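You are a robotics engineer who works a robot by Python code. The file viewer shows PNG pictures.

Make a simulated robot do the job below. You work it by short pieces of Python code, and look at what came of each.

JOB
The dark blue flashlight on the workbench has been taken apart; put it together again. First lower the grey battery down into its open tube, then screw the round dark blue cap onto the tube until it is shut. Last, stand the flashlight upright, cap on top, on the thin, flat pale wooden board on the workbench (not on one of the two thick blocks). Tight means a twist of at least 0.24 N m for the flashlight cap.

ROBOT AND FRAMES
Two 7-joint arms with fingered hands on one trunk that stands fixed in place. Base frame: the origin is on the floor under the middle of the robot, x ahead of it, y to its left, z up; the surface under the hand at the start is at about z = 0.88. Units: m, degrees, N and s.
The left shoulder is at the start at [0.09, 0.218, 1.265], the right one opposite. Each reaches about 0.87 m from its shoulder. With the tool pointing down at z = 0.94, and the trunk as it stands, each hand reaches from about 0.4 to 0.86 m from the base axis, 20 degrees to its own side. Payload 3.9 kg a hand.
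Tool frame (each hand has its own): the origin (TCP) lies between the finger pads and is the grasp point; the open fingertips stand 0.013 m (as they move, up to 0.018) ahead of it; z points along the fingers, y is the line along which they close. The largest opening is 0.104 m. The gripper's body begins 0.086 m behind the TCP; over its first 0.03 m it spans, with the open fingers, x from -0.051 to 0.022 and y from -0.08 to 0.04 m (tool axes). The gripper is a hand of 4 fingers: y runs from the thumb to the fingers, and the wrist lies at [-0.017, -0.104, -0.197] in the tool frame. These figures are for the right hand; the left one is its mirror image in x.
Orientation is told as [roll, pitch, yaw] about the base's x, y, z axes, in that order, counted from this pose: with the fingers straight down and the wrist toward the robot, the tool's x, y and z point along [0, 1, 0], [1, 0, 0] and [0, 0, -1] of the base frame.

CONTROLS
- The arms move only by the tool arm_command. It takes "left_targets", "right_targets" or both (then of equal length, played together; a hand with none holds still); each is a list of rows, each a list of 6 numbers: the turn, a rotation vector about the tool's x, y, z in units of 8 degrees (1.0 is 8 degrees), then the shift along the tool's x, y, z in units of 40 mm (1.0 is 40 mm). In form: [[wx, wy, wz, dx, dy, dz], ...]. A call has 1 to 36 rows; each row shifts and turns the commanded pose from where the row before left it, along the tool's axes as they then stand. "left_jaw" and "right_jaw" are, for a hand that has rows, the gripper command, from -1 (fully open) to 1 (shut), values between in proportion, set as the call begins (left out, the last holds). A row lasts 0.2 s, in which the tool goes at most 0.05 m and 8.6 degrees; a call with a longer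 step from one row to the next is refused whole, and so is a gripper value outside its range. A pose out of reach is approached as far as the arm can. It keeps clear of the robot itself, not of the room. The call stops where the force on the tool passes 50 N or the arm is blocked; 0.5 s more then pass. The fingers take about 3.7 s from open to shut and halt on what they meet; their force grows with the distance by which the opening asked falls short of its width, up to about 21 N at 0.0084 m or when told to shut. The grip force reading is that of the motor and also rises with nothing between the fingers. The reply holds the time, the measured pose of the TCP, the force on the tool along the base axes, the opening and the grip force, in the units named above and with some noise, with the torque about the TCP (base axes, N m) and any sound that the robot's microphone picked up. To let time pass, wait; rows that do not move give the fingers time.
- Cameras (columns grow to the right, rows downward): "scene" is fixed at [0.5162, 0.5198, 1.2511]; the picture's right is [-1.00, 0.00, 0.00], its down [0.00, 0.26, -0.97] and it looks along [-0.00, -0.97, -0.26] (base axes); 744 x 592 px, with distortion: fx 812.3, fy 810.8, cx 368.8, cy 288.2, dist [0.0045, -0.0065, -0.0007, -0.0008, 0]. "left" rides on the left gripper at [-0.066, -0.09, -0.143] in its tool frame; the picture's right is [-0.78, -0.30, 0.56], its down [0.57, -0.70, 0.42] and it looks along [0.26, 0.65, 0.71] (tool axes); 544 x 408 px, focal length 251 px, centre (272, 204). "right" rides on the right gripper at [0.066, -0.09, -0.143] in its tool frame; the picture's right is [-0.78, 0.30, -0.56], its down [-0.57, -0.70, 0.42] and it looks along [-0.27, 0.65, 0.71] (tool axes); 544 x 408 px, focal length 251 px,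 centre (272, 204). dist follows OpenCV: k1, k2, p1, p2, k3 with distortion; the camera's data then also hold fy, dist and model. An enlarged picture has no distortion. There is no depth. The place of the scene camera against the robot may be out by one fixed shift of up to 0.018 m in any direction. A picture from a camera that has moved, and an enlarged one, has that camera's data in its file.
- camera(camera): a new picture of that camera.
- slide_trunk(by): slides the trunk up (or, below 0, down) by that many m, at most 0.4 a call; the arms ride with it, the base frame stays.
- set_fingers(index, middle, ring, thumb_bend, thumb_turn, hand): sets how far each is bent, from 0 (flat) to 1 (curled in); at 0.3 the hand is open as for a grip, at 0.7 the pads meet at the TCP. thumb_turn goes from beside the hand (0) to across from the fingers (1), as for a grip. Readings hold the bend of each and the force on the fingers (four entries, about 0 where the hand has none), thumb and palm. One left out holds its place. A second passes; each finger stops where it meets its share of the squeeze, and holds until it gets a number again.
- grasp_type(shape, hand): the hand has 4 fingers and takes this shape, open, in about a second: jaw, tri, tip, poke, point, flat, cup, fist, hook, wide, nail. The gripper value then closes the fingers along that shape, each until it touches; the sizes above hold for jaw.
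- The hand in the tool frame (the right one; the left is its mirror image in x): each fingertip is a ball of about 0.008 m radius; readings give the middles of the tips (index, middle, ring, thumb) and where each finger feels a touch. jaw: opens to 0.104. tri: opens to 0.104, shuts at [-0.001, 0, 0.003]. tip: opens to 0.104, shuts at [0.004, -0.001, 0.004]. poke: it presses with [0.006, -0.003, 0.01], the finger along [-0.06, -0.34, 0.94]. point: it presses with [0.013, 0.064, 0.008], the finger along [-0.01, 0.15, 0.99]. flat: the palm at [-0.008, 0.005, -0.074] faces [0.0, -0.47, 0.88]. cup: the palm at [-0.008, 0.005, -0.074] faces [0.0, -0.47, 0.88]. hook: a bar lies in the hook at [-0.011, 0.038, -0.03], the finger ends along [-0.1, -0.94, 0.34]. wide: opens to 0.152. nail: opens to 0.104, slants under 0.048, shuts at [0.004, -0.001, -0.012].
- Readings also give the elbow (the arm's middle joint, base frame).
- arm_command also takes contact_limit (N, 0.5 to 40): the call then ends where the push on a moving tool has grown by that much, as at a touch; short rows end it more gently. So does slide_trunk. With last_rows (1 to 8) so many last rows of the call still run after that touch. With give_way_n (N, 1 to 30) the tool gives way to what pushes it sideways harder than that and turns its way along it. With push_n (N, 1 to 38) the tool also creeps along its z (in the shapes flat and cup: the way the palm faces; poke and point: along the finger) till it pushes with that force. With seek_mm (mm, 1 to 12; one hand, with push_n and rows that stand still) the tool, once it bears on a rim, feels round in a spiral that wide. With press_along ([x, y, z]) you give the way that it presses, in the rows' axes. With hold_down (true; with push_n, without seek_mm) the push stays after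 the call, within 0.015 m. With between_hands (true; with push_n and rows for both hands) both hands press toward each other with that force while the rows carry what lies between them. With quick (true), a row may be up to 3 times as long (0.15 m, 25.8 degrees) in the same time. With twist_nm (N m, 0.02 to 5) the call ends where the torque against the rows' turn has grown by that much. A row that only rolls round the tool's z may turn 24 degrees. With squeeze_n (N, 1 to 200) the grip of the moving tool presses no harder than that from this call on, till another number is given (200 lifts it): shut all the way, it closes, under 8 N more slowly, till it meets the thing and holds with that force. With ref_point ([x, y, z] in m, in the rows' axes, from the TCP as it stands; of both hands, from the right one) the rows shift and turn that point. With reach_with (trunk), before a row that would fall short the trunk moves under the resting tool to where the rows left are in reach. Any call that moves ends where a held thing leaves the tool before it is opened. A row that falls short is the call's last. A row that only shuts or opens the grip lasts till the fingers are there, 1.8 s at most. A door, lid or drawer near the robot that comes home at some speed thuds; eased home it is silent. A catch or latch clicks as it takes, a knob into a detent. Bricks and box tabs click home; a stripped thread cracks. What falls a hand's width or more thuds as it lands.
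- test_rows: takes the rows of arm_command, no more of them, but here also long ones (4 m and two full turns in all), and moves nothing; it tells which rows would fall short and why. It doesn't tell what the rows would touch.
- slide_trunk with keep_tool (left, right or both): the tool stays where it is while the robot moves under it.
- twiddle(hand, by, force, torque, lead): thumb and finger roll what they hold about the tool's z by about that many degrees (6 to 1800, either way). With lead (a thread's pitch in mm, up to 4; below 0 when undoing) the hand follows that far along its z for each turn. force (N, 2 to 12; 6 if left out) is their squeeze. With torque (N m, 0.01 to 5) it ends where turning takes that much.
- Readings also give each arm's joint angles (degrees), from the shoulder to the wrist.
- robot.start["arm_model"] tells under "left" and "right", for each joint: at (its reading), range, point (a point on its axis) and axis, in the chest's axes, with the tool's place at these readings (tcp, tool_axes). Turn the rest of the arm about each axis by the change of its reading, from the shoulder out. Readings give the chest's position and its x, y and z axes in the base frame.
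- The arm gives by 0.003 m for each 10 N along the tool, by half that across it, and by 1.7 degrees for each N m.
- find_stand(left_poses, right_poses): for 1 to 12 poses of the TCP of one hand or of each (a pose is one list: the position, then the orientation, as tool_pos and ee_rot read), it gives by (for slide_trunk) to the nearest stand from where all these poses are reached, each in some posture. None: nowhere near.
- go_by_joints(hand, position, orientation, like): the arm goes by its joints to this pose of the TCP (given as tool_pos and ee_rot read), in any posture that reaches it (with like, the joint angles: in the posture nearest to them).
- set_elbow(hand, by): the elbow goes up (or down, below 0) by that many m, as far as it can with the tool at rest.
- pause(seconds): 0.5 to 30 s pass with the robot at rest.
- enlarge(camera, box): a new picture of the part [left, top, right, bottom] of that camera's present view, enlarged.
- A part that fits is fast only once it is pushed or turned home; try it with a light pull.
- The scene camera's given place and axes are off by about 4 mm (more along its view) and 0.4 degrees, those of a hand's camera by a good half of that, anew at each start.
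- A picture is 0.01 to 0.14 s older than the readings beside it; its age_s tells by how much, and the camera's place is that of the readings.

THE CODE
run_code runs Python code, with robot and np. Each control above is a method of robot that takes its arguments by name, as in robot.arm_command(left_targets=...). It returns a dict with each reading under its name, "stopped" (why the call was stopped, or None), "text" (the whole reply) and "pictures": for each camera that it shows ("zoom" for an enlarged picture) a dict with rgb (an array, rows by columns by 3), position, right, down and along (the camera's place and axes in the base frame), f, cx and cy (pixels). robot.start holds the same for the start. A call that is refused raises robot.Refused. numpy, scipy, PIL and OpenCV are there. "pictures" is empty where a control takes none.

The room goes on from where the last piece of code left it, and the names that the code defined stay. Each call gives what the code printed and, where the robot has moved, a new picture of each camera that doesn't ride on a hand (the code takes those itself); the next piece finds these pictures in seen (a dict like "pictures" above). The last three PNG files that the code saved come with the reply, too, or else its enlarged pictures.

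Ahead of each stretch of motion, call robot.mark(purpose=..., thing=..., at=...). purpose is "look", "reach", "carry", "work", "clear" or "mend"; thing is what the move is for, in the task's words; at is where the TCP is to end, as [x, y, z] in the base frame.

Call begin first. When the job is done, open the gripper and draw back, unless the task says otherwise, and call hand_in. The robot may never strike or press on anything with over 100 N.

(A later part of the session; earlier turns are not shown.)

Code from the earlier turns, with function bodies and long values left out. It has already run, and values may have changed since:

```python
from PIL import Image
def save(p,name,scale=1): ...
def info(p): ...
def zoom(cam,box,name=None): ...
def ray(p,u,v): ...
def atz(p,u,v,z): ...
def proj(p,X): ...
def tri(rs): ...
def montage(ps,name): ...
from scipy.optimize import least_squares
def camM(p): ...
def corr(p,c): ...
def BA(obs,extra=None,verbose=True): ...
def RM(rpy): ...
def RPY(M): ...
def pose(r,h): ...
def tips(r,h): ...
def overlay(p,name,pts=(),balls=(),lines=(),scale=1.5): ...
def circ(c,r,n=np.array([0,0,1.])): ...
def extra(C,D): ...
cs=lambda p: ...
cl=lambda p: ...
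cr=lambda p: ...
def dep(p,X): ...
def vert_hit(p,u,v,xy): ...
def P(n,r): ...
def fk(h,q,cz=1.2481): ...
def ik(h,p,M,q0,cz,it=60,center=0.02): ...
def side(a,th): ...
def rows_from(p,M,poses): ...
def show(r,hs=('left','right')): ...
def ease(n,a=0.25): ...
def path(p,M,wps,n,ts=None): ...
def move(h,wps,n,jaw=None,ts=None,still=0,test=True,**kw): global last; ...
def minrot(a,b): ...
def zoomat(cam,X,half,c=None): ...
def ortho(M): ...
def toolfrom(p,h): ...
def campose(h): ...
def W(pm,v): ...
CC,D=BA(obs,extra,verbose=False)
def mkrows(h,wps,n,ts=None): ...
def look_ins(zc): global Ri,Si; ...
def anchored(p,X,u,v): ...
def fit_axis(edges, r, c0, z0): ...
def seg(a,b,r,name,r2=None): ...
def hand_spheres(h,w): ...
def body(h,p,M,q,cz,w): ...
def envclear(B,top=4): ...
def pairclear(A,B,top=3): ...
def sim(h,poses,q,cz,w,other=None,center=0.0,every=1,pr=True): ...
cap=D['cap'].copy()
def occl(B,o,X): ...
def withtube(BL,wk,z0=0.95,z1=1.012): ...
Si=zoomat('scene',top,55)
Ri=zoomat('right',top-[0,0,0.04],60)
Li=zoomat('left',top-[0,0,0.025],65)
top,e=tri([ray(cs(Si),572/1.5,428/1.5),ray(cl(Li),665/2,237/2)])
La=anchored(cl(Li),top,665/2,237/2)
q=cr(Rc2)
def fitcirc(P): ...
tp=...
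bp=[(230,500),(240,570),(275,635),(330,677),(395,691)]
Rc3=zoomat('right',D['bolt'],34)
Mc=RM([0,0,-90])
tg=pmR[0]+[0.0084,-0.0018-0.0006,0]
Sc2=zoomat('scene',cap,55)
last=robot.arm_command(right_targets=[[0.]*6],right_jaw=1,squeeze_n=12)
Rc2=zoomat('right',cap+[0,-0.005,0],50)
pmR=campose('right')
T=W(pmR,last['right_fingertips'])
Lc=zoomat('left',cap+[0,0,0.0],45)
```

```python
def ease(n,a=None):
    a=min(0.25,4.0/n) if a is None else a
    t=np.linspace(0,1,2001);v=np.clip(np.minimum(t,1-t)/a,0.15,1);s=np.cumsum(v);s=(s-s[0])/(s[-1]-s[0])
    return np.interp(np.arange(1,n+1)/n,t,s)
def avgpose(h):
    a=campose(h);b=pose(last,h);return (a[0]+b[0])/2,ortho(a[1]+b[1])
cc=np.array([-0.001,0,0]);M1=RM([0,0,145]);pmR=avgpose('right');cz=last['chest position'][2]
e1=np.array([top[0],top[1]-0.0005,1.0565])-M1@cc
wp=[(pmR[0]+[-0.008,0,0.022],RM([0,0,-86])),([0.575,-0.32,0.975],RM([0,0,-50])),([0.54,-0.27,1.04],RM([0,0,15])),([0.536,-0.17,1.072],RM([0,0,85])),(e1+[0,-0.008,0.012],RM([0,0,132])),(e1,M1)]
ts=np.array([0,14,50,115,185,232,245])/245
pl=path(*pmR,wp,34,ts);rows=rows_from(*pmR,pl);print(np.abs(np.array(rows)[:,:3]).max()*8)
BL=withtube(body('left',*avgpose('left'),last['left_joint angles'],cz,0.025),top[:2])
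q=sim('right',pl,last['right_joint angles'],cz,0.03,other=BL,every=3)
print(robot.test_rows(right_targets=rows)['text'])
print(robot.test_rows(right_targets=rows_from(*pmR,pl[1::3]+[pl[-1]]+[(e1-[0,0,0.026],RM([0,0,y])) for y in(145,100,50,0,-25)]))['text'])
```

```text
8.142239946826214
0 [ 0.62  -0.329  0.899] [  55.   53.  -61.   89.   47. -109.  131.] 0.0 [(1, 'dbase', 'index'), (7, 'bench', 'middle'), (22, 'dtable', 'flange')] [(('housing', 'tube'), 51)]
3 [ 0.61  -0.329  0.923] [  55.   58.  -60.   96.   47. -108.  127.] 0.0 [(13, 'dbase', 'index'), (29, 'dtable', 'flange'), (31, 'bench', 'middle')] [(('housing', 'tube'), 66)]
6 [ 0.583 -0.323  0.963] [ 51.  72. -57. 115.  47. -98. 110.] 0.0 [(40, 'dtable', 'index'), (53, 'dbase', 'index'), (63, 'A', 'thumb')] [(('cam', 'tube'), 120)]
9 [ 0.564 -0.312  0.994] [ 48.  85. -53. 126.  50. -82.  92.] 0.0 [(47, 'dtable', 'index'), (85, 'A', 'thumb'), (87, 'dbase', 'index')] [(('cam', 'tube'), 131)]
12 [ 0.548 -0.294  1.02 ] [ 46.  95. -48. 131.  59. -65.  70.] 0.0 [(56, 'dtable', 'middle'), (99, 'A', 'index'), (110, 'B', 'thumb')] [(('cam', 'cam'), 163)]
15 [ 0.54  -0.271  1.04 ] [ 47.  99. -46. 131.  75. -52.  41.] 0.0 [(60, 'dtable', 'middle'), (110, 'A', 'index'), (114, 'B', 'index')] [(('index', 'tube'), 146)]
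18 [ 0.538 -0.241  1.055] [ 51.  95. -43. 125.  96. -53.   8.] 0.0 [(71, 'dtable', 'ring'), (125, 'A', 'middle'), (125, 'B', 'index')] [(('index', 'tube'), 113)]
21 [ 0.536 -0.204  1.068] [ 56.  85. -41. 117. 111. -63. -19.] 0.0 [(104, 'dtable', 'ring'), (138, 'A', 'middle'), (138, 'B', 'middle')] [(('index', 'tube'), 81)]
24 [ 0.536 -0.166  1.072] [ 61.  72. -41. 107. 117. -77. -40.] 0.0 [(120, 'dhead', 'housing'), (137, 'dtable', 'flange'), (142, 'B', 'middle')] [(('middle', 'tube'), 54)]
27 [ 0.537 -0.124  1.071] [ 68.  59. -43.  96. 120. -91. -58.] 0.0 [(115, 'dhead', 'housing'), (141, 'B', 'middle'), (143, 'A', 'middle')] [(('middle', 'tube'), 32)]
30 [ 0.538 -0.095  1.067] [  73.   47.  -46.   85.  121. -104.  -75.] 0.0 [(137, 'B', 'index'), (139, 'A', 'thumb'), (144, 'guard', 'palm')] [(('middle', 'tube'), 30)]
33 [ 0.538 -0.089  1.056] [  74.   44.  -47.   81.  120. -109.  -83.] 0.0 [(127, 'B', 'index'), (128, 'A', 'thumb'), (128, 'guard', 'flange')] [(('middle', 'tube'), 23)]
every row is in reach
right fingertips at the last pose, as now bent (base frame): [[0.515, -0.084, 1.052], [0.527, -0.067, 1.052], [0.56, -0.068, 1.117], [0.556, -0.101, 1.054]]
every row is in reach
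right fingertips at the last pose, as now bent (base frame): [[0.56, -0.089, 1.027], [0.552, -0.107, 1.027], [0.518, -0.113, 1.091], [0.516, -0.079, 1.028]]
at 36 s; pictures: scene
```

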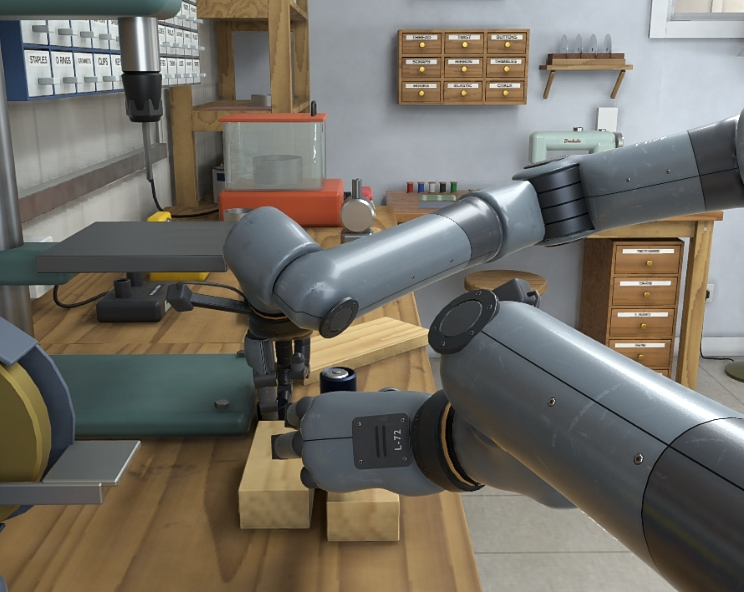

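```python
robot.mark(purpose='carry',thing='dark blue cap',at=[float(e1[0]),float(e1[1]),1.035])
last=robot.arm_command(right_targets=rows);show(last)
def look_cap(dz=0.01):
    global Si,Li,Ri
    Si=zoomat('scene',top+[0,0,dz],50);overlay(cs(Si),'a.png')
    Li=zoomat('left',top+[0,0,dz-0.015],65);overlay(cl(Li),'b.png',scale=2)
    Ri=zoomat('right',top+[0,0,dz-0.025],60);overlay(cr(Ri),'c.png',scale=2)
look_cap()
```

```text
stopped: None
time_s: 43.1
left_tool_pos: [0.539, -0.0879, 0.981]
left_ee_rot: [-61.8, -0.6, 7.9]
left_wrist_force: [-0.1, 0.0, -0.4]
left_moment: [-0.02, -0.02, 0.0]
left_width: 0.023
left_gripper_force: 21.3
left_shape: tri
left_bend: [0.62, 0.62, 1.0, 0.6, 1.0]
left_finger forces: [10.4, 8.5, 0.0, 0.0, 19.0, 0.0]
left_fingertips: [[-0.0072, 0.0183, 0.0045], [0.0112, 0.0189, 0.0037], [0.0305, -0.0035, -0.065], [-0.0004, -0.0209, 0.0031]]
left_touch: [[-0.0072, 0.0147, 0.0016], [0.0115, 0.0139, 0.0061], -, [0.0011, -0.0167, 0.002]]
left_joint angles: [55.3, 52.9, -61.9, 114.8, -157.0, 35.2, -53.1]
left_elbow: [0.2997, 0.4005, 1.1122]
right_tool_pos: [0.5384, -0.0889, 1.0568]
right_ee_rot: [0.0, 0.3, 144.8]
right_wrist_force: [0.7, 0.5, -0.3]
right_moment: [0.0, 0.0, 0.0]
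right_width: 0.0265
right_gripper_force: 12.0
right_shape: tri
right_bend: [0.6, 0.61, 1.0, 0.6, 1.0]
right_finger forces: [5.9, 5.5, 0.1, 0.0, 11.2, 0.0]
right_fingertips: [[0.0085, 0.0208, 0.0037], [-0.0109, 0.0197, 0.0028], [-0.0298, -0.005, -0.0642], [0.0004, -0.0236, 0.003]]
right_touch: [[0.006, 0.0158, 0.0035], [-0.0093, 0.0153, 0.0031], -, [-0.0001, -0.0167, 0.003]]
right_joint angles: [76.2, 44.7, -50.1, 81.5, 121.8, -107.2, -83.6]
right_elbow: [0.3545, -0.3407, 1.1909]
right joints allow a turn about the tool's z of: [280.0, -90.0]
trunk travel left (down, up): [-0.641, 0.299]
chest position: [-0.0001, -0.001, 1.1867]
at 43 s; pictures: scene, a.png, b.png, c.png
```

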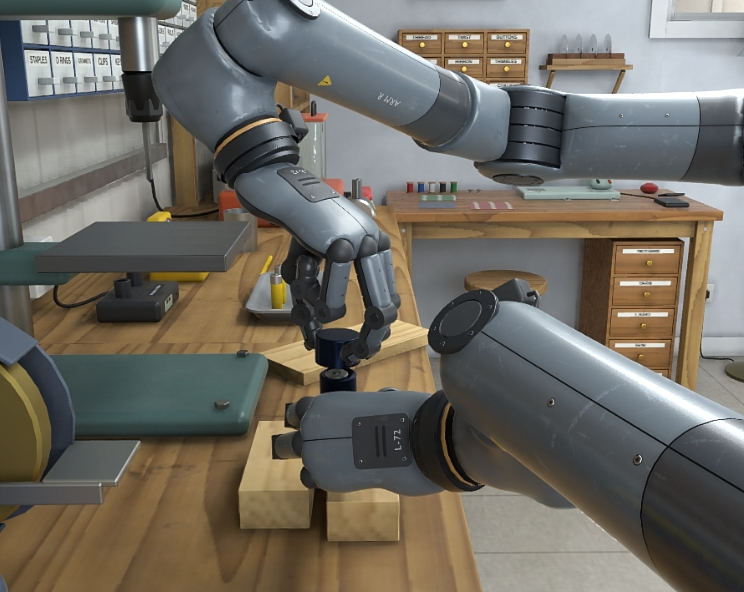

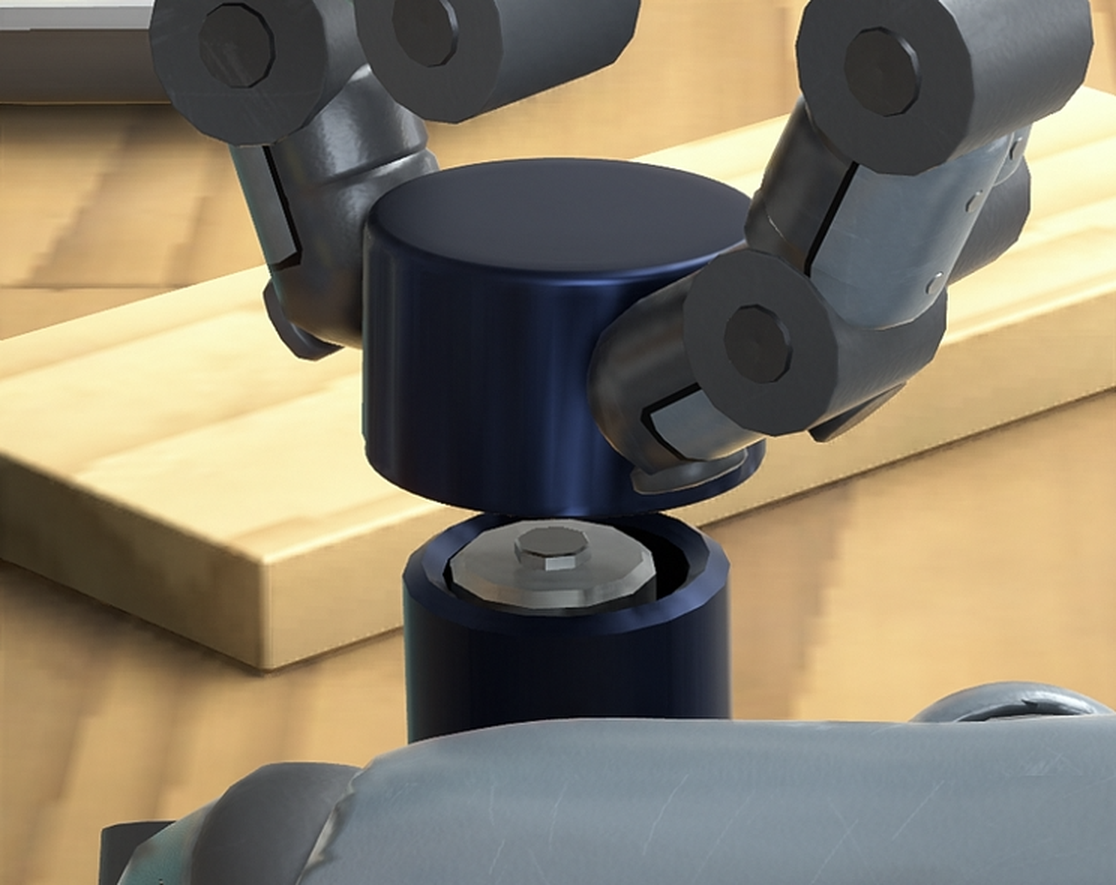

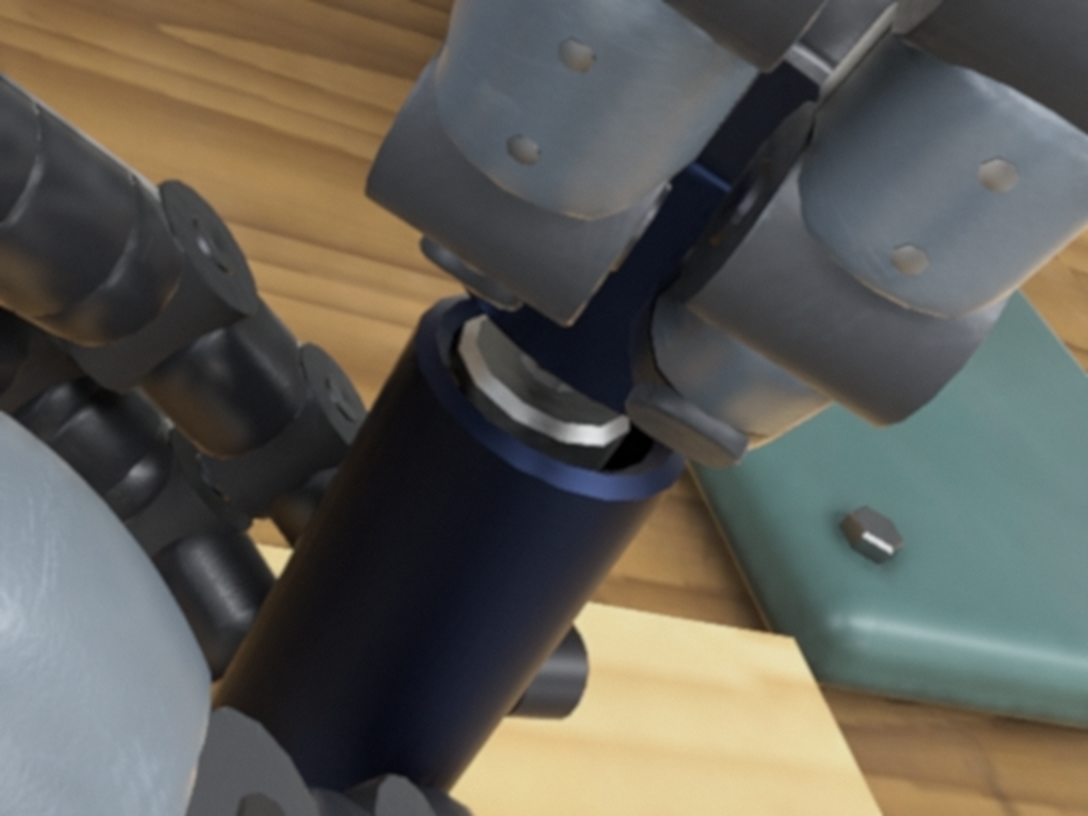

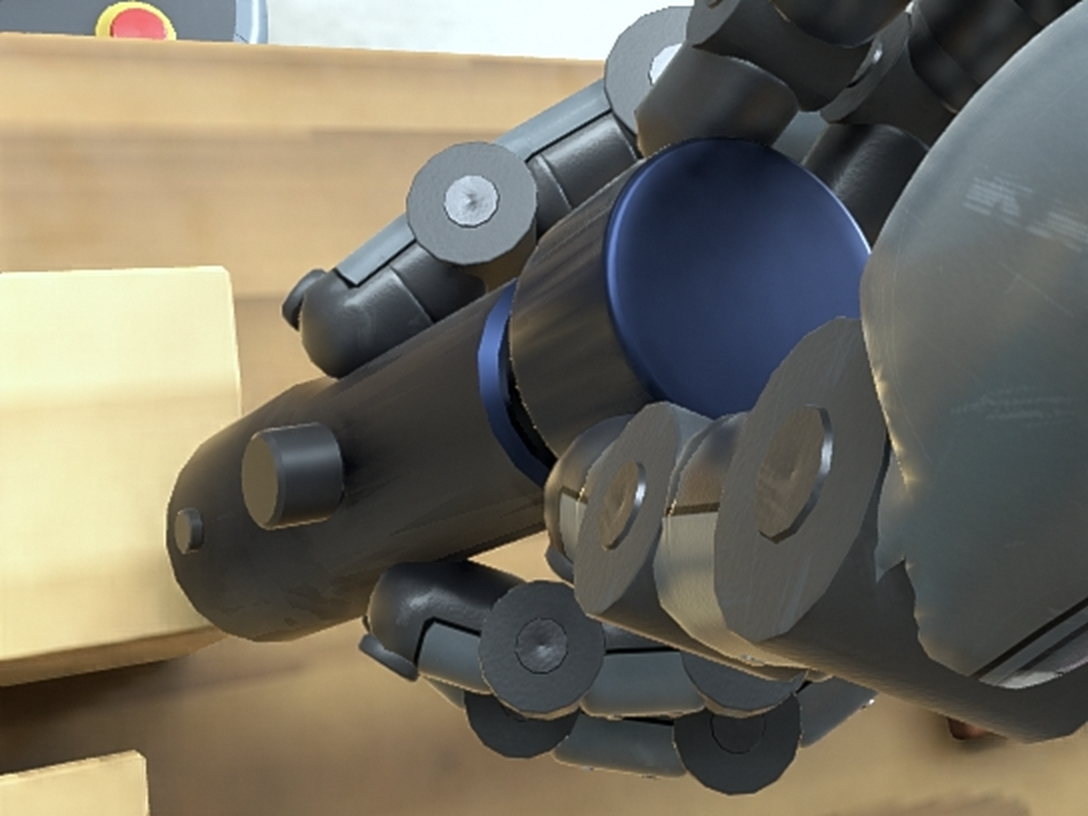

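```python
def d_circle(p,u,v,c,a,r):
    o,d=ray(p,u,v);e1=np.cross(a,[0,1,0]);e1/=np.linalg.norm(e1);e2=np.cross(a,e1)
    t=np.linspace(0,2*np.pi,720,endpoint=False)[:,None];Pp=c+r*(np.cos(t)*e1+np.sin(t)*e2);Tn=-np.sin(t)*e1+np.cos(t)*e2
    i=np.linalg.norm(np.cross(Pp-o,d),axis=1).argmin();n=np.cross(Tn[i],d);n/=np.linalg.norm(n);return (Pp[i]-o)@n
def d_sil(p,u,v,c,a,r):
    o,d=ray(p,u,v);n=np.cross(a,d);n/=np.linalg.norm(n);return abs((c-o)@n)-r
FE={'csil':(1,None,0.0178),'ctop':(1,0.0215,0.0172),'chi':(1,0.0212,0.0174),'cbot':(1,0.0003,0.0176),'tsil':(0,None,0.0143),'trim':(0,-0.001,0.0143),'tbot':(0,-0.0905,0.0163)}
def fit2(data,pics,t0,c0):
    sc={'s':1.5,'l':2,'r':2}
    def f(x):
        ob=[(x[0:3],np.r_[x[3:5],1]/np.linalg.norm(np.r_[x[3:5],1])),(x[5:8],np.r_[x[8:10],1]/np.linalg.norm(np.r_[x[8:10],1]))];res=[]
        for (k,fe),pts in data.items():
            q=dict(pics[k])
            if k!='s': q['position']=q['position']+(x[10:13] if k=='l' else x[13:16])
            i,z,r=FE[fe];c,a=ob[i]
            for u,v in pts:
                res.append((d_sil(q,u/sc[k],v/sc[k],c,a,r) if z is None else d_circle(q,u/sc[k],v/sc[k],c+a*z,a,r))/0.00025)
        return np.r_[res,x[10:16]/0.0015]
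    s=least_squares(f,np.r_[t0,0,0,c0,0,0,np.zeros(6)],x_scale=np.r_[[1e-3]*3,1e-2,1e-2,[1e-3]*3,1e-2,1e-2,[1e-3]*6],loss='soft_l1');x=s.x
    print('rms',np.sqrt((s.fun**2).mean()).round(2),'tube',x[:3],np.degrees(x[3:5]),'cap bottom',x[5:8],np.degrees(x[8:10]),'cam',x[10:]*1000)
    print('cap-tube mm',(x[5:8]-x[:3])*1000);return x
data={('s','ctop'):[(430,172),(490,161),(560,157),(640,163),(700,177),(745,196)],('s','chi'):[(420,258),(480,275),(560,282),(640,276),(690,266)],
('s','csil'):[(364,235),(362,420),(766,450)],('s','cbot'):[(380,472),(430,499),(490,513),(560,518),(640,513),(700,500),(750,475)],
('s','tsil'):[(403,585),(408,740),(730,580),(732,716)],('s','trim'):[(420,603),(470,625),(560,634),(650,627),(710,602)],
('l','tsil'):[(416,333),(365,420),(300,540),(218,700),(655,500),(575,620),(510,712),(455,785)],('l','trim'):[(418,360),(445,410),(500,455),(555,488),(610,502),(660,494)],
('l','cbot'):[(487,315),(520,350),(560,380),(600,402),(622,413)],('l','chi'):[(697,167),(727,187)],
('r','tsil'):[(512,282),(420,333),(340,378),(540,533),(470,557)],('r','trim'):[(492,310),(478,350),(480,400),(500,445),(535,483)],('r','tbot'):[(180,470),(166,520),(175,575),(205,618),(250,639)],
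('r','ctop'):[(720,138),(770,147),(820,180),(860,230)],('r','chi'):[(635,180),(613,230),(612,290),(630,345),(660,390)],('r','cbot'):[(522,272),(511,320),(512,370),(528,420),(555,457)],('r','csil'):[(630,168),(545,232)]}
xf=fit2(data,{'s':cs(Si),'l':cl(Li),'r':cr(Ri)},top,top+[0,0,0.01])
pm=toolfrom(Ri,'right');print('cap in tool',pm[1].T@(xf[5:8]-pm[0]-xf[13:16]),np.degrees(pm[1].T@np.r_[xf[8:10],1]),RPY(pm[1]))
```

```text
rms 0.81 tube [ 0.5386 -0.0879  1.0301] [0.4474 2.9398] cap bottom [ 0.5387 -0.0863  1.0411] [-1.3412 -0.4493] cam [ 1.0104 -1.8932  0.2968  0.2787  2.0599  0.2431]
cap-tube mm [ 0.1201  1.5382 10.9653]
cap in tool [-0.0007  0.0001  0.0161] [  1.1221   0.525  -57.2998] [ -0.0146   0.3167 145.0416]
at 43 s; pictures: none, as the robot has not moved
```

```python
def nrm(p,u,v): return np.array([(u-p['cx'])/p['f'],(v-p['cy'])/p['f']])
print('t27.9 top',nrm(La,665/2,237/2),'button',nrm(La,692/2,520/2),'left edge',nrm(La,530/2,173/2))
print('now   top',nrm(Li,550/2,397/2),'button',nrm(Li,587/2,668/2),'left edge',nrm(Li,416/2,333/2))
import cv2
def Kmat(p): return np.array([[p['f'],0,p['cx']-0.5],[0,p['f'],p['cy']-0.5],[0,0,1]])
def warp_to(p,ref): return cv2.warpPerspective(np.array(p['rgb']).astype(np.uint8),Kmat(ref)@np.linalg.inv(Kmat(p)),ref['rgb'].shape[1::-1])
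w=warp_to(La,Li);Image.fromarray(((w.astype(int)+Li['rgb'])//2).astype(np.uint8)).resize((1088,816),Image.LANCZOS).save('a.png')
d2={k:v for k,v in data.items() if k[1]!='tbot'};xf2=fit2(d2,{'s':cs(Si),'l':cl(Li),'r':cr(Ri)},top,top+[0,0,0.01])
```

```text
t27.9 top [ 0.1483 -0.001 ] button [0.1654 0.1783] left edge [ 0.0627 -0.0416]
now   top [0.1429 0.0049] button [0.1664 0.1767] left edge [ 0.058  -0.0356]
rms 0.82 tube [ 0.5386 -0.0879  1.0301] [0.4748 2.687 ] cap bottom [ 0.5387 -0.0864  1.0411] [-1.336  -0.4428] cam [ 1.0393 -1.8519  0.2954  0.3222  1.9174  0.3337]
cap-tube mm [ 0.1197  1.4948 10.9952]
at 43 s; pictures: a.png
```

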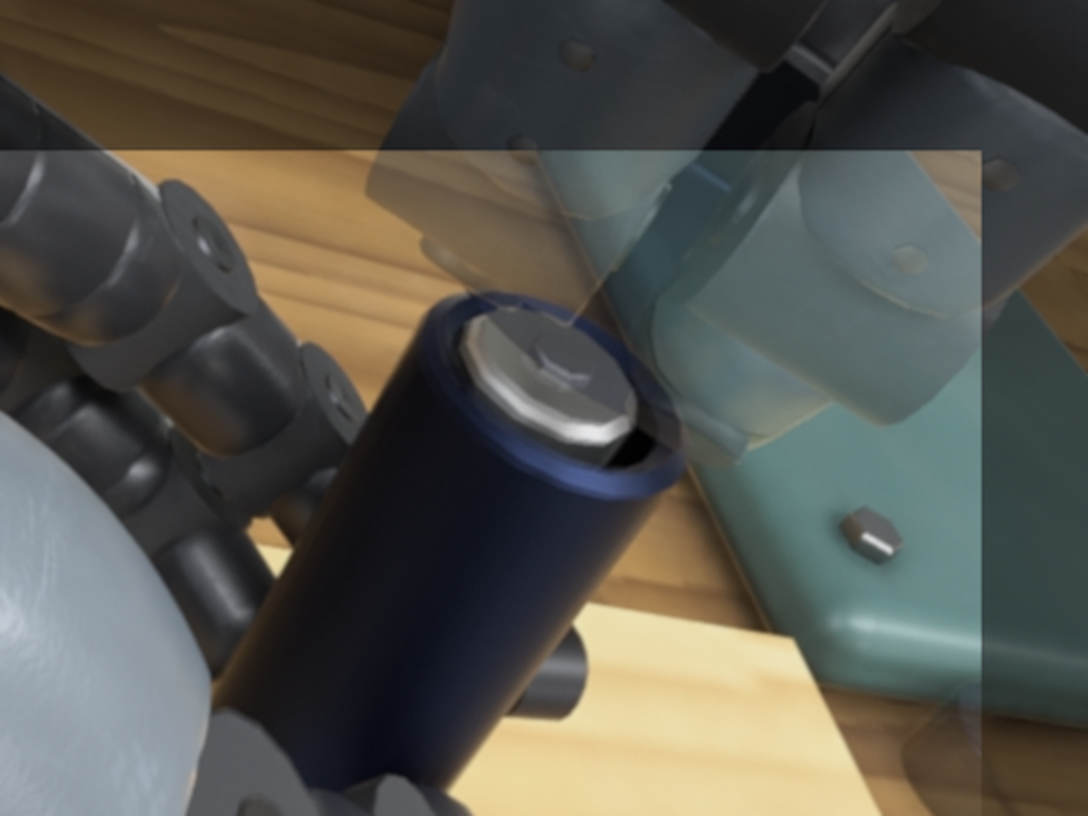

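```python
pL=campose('left');pR=campose('right');pLt=pL[0]+xf[10:13];pRt=pR[0]+xf[13:16]
QL=minrot([xf[3],xf[4]*0.95,1],[0,0,1]);QR=minrot([xf[8],xf[9],1],[0,0,1]);top=xf[:3].copy()
eL=(top+QL@(pLt-top),QL@pL[1]);eR=(top+[0,0,0.0035]+QR@(pRt-xf[5:8]),QR@pR[1])
last=robot.arm_command(left_targets=rows_from(pLt,pL[1],path(pLt,pL[1],[eL],4)),right_targets=rows_from(pRt,pR[1],path(pRt,pR[1],[eR],4)));show(last)
look_cap(0.005)
```

```text
stopped: None
time_s: 44.3
left_tool_pos: [0.5398, -0.0855, 0.9806]
left_ee_rot: [-59.1, -2.0, 7.8]
left_wrist_force: [-0.1, -0.5, -1.1]
left_moment: [0.01, 0.03, 0.0]
left_width: 0.023
left_gripper_force: 20.9
left_shape: tri
left_bend: [0.62, 0.61, 1.0, 0.6, 1.0]
left_finger forces: [10.1, 9.5, 0.1, 0.0, 20.1, 0.0]
left_fingertips: [[-0.0072, 0.0183, 0.0045], [0.0112, 0.0189, 0.0037], [0.0305, -0.0035, -0.065], [0.0009, -0.0205, 0.0033]]
left_touch: [[-0.0068, 0.0152, 0.0024], [0.0123, 0.0142, 0.0063], -, [0.0017, -0.0167, 0.0022]]
left_joint angles: [56.7, 53.3, -62.9, 114.9, -156.5, 36.7, -54.9]
left_elbow: [0.3023, 0.4007, 1.12]
right_tool_pos: [0.5383, -0.0895, 1.05]
right_ee_rot: [0.8, -0.8, 144.9]
right_wrist_force: [-0.6, -1.2, -0.7]
right_moment: [0.01, 0.02, 0.01]
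right_width: 0.0265
right_gripper_force: 11.4
right_shape: tri
right_bend: [0.6, 0.61, 1.0, 0.6, 1.0]
right_finger forces: [6.0, 5.5, 0.1, 0.0, 11.2, 0.0]
right_fingertips: [[0.0085, 0.0208, 0.0037], [-0.0109, 0.0197, 0.0028], [-0.0298, -0.005, -0.0642], [0.0004, -0.0236, 0.003]]
right_touch: [[0.0066, 0.0167, 0.0034], [-0.0091, 0.0147, 0.0027], -, [0.0004, -0.0175, 0.0036]]
right_joint angles: [75.9, 44.3, -51.2, 80.3, 122.1, -107.1, -84.3]
right_elbow: [0.3527, -0.3394, 1.1904]
left joints allow a turn about the tool's z of: [160.0, -360.0]
right joints allow a turn about the tool's z of: [280.0, -90.0]
trunk travel left (down, up): [-0.641, 0.299]
chest position: [0.0, -0.0004, 1.1888]
at 44 s; pictures: scene, a.png, b.png, c.png
```

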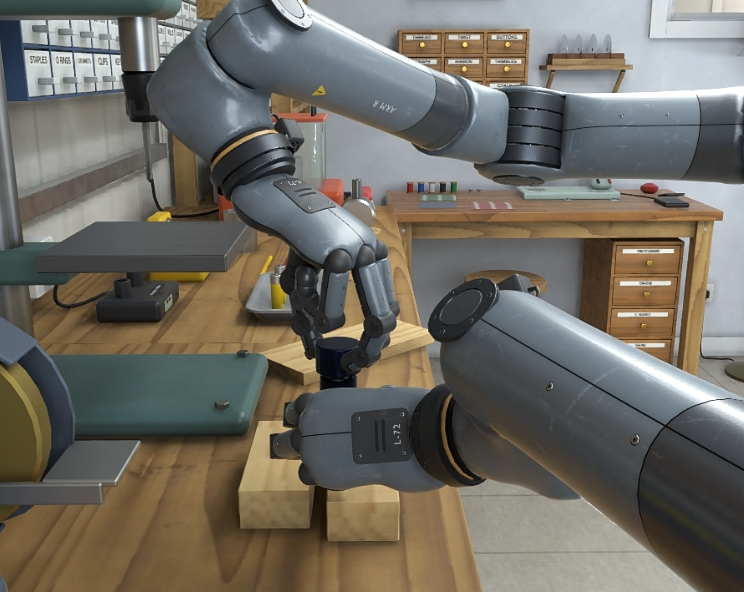

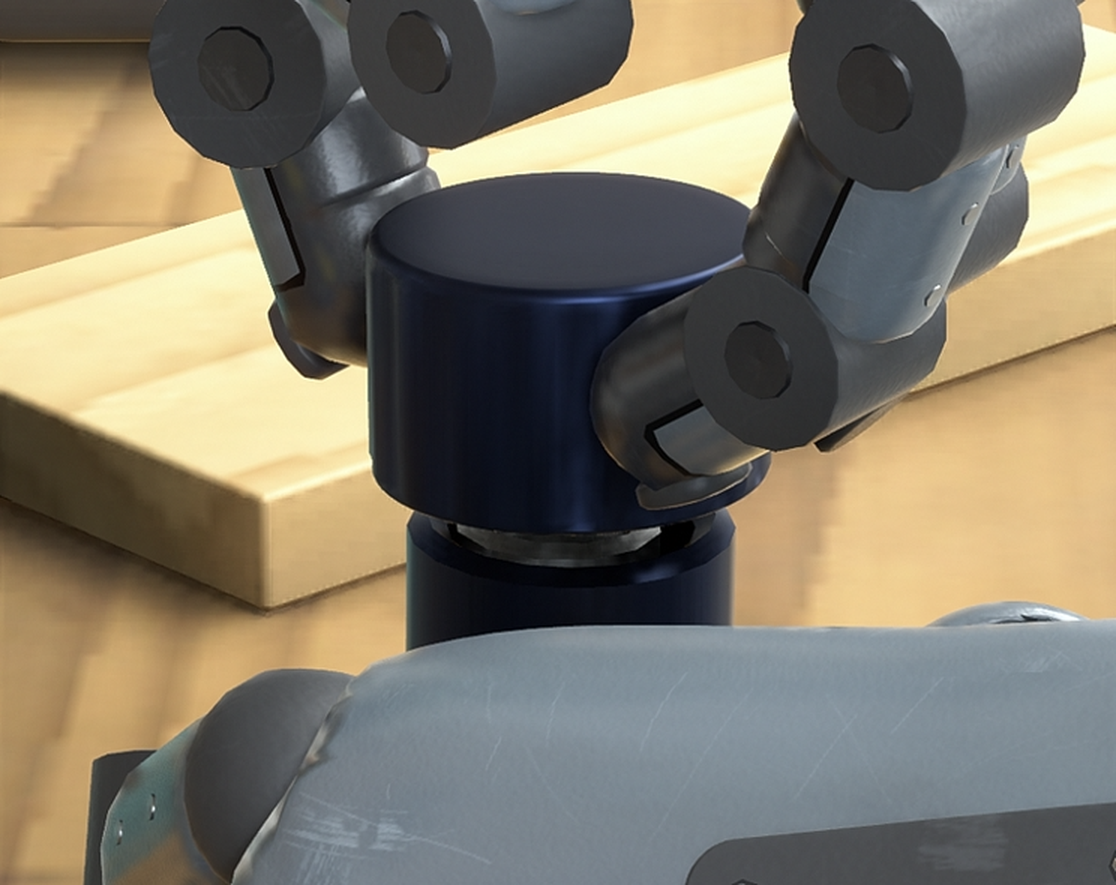

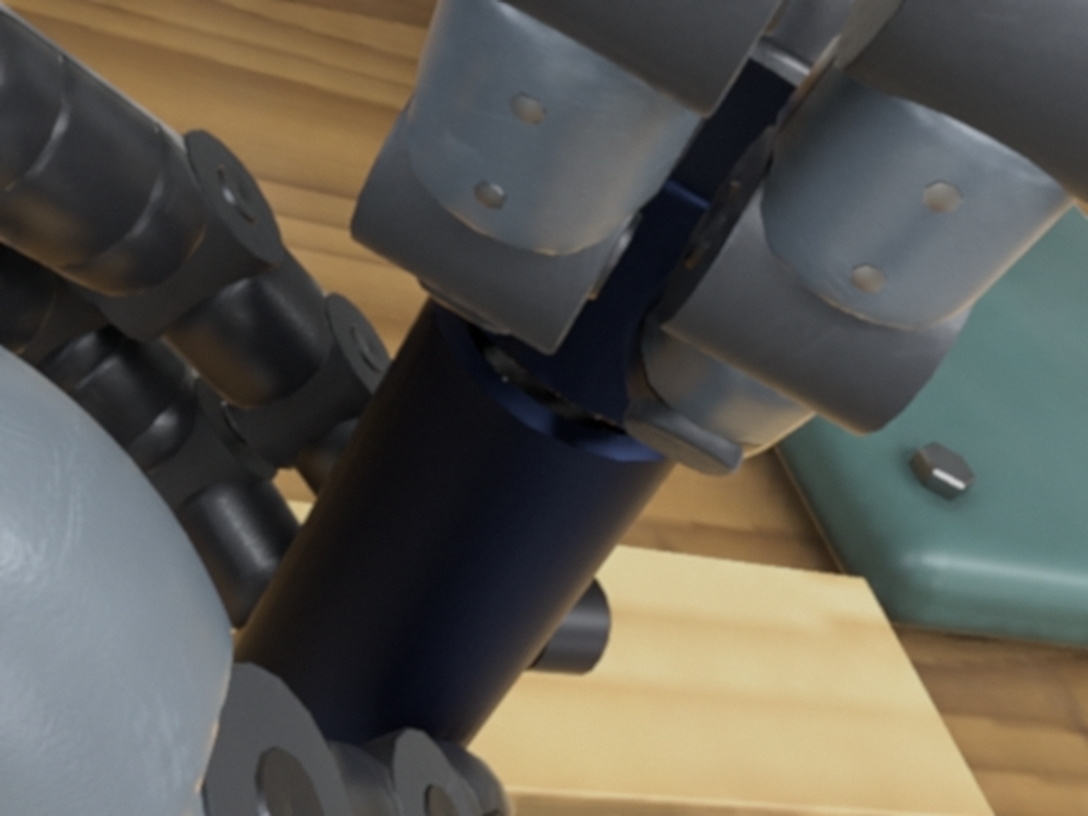

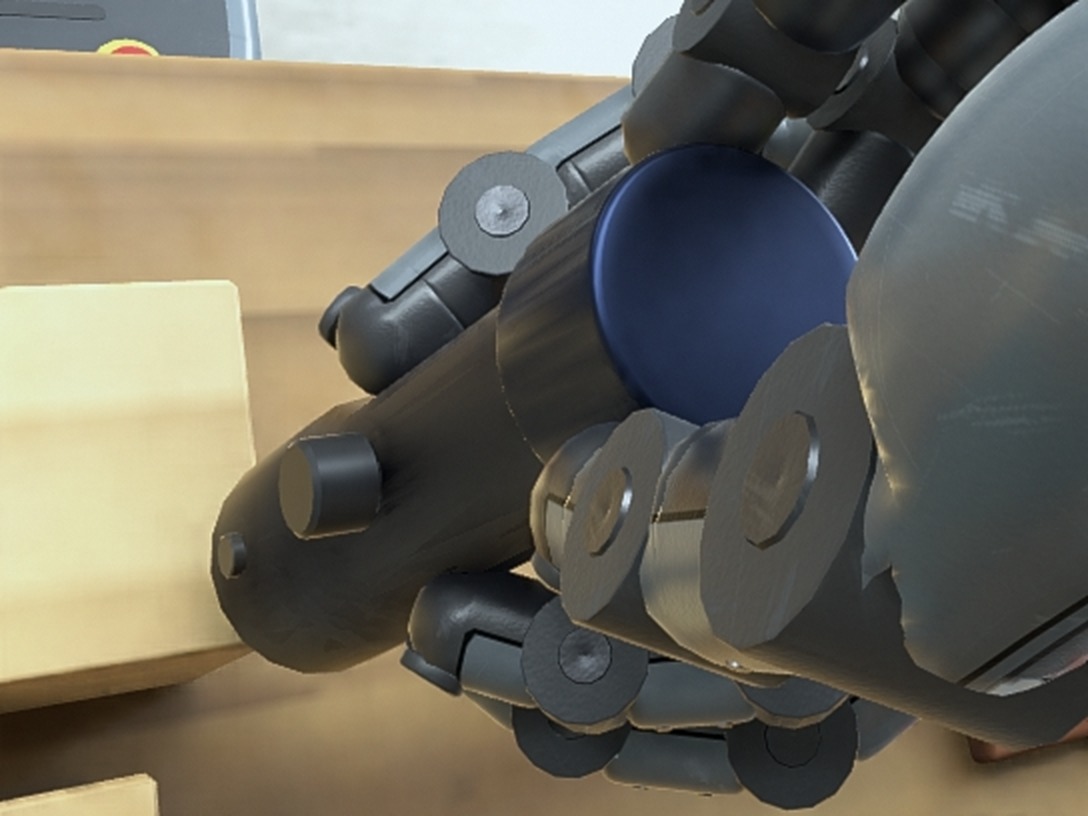

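```python
data={('s','ctop'):[(430,187),(490,176),(560,172),(640,176),(700,188),(745,205)],('s','chi'):[(420,275),(480,291),(560,297),(640,290),(690,279)],
('s','csil'):[(366,250),(371,450),(771,460)],('s','cbot'):[(385,490),(430,514),(490,528),(560,533),(640,528),(700,514),(750,490)],
('s','tsil'):[(407,535),(407,648),(735,540),(732,622)],('s','trim'):[(430,558),(480,579),(570,587),(650,581),(715,555)],
('l','tsil'):[(430,302),(388,370),(320,495),(238,655),(672,465),(597,575),(530,668),(470,745)],('l','trim'):[(490,390),(520,418),(555,438),(610,459),(655,461)],
('l','cbot'):[(495,343),(530,375),(570,400),(620,423)],('l','chi'):[(672,185),(707,206)],
('r','tsil'):[(497,305),(440,349),(378,396),(530,560),(510,569)],('r','tbot'):[(227,497),(211,550),(218,603),(250,648),(300,671)],
('r','ctop'):[(706,144),(756,153),(806,186),(846,236)],('r','chi'):[(621,186),(599,236),(598,296),(616,351),(646,396)],('r','cbot'):[(508,280),(497,326),(498,376),(514,426),(541,463)],('r','csil'):[(616,175),(531,240)]}
xf=fit2(data,{'s':cs(Si),'l':cl(Li),'r':cr(Ri)},top,top+[0,0,0.004])
pm=toolfrom(Ri,'right');print('cap in tool',pm[1].T@(xf[5:8]-pm[0]-xf[13:16]),np.degrees(pm[1].T@np.r_[xf[8:10],1]),RPY(pm[1]))
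```

```text
rms 0.83 tube [ 0.5383 -0.0864  1.029 ] [-1.4696  0.3308] cap bottom [ 0.5383 -0.0868  1.0338] [-0.3239 -0.5703] cam [ 0.0567 -0.4751 -0.9031 -0.41    1.7346  0.5772]
cap-tube mm [ 0.0041 -0.4519  4.8351]
cap in tool [-0.0008  0.0002  0.0162] [  1.4989   0.6641 -57.2761] [  0.8462  -0.7273 144.877 ]
at 44 s; pictures: none, as the robot has not moved
```

```python
pR=campose('right');dn=np.array([0.012,0.0,-1.0])
ps=[(pR[0]+dn*d+[0,0.0004,0],pR[1]) for d in np.arange(1,13)*0.002]
last=robot.arm_command(right_targets=rows_from(*pR,ps),contact_limit=3);show(last)
look_cap(0.0)
```

```text
stopped: stopped in row 9 (right hand): the force on the tool changed by as much as was asked; the commanded pose now lies on the row's line, as far along as the tool got
time_s: 46.5
left_tool_pos: [0.5403, -0.0848, 0.9807]
left_ee_rot: [-59.1, -1.9, 7.8]
left_wrist_force: [0.4, 0.0, -2.8]
left_moment: [0.04, 0.0, -0.03]
left_width: 0.0222
left_gripper_force: 20.6
left_shape: tri
left_bend: [0.61, 0.61, 1.0, 0.6, 1.0]
left_finger forces: [9.6, 8.7, 0.0, 0.0, 18.8, 0.0]
left_fingertips: [[-0.0072, 0.0183, 0.0045], [0.0112, 0.0189, 0.0037], [0.0305, -0.0035, -0.065], [0.0009, -0.0205, 0.0033]]
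left_touch: [[-0.0071, 0.016, 0.0019], [0.0117, 0.0139, 0.007], -, [0.0011, -0.0155, 0.0014]]
left_joint angles: [56.7, 53.2, -63.0, 114.7, -156.5, 36.6, -54.9]
left_elbow: [0.3041, 0.4006, 1.1211]
right_tool_pos: [0.5397, -0.0887, 1.0362]
right_ee_rot: [0.8, -0.7, 144.9]
right_wrist_force: [1.1, -0.2, 1.1]
right_moment: [-0.04, 0.0, 0.03]
right_width: 0.0268
right_gripper_force: 12.3
right_shape: tri
right_bend: [0.6, 0.61, 1.0, 0.6, 1.0]
right_finger forces: [6.2, 5.5, 0.1, 0.1, 11.7, 0.0]
right_fingertips: [[0.0085, 0.0208, 0.0037], [-0.0109, 0.0197, 0.0028], [-0.0298, -0.005, -0.0642], [0.0004, -0.0236, 0.003]]
right_touch: [[0.0062, 0.0161, 0.0035], [-0.009, 0.0148, 0.0034], -, [0.0003, -0.0172, 0.003]]
right_joint angles: [74.7, 43.9, -51.5, 80.6, 121.0, -106.3, -85.0]
right_elbow: [0.3555, -0.3394, 1.1851]
right joints allow a turn about the tool's z of: [280.0, -90.0]
trunk travel left (down, up): [-0.642, 0.298]
chest position: [0.0, -0.0005, 1.1888]
stopped in row 9 (right hand): the force on the tool changed by as much as was asked; the commanded pose now lies on the row's line, as far along as the tool got
at 47 s; pictures: scene, a.png, b.png, c.png
```

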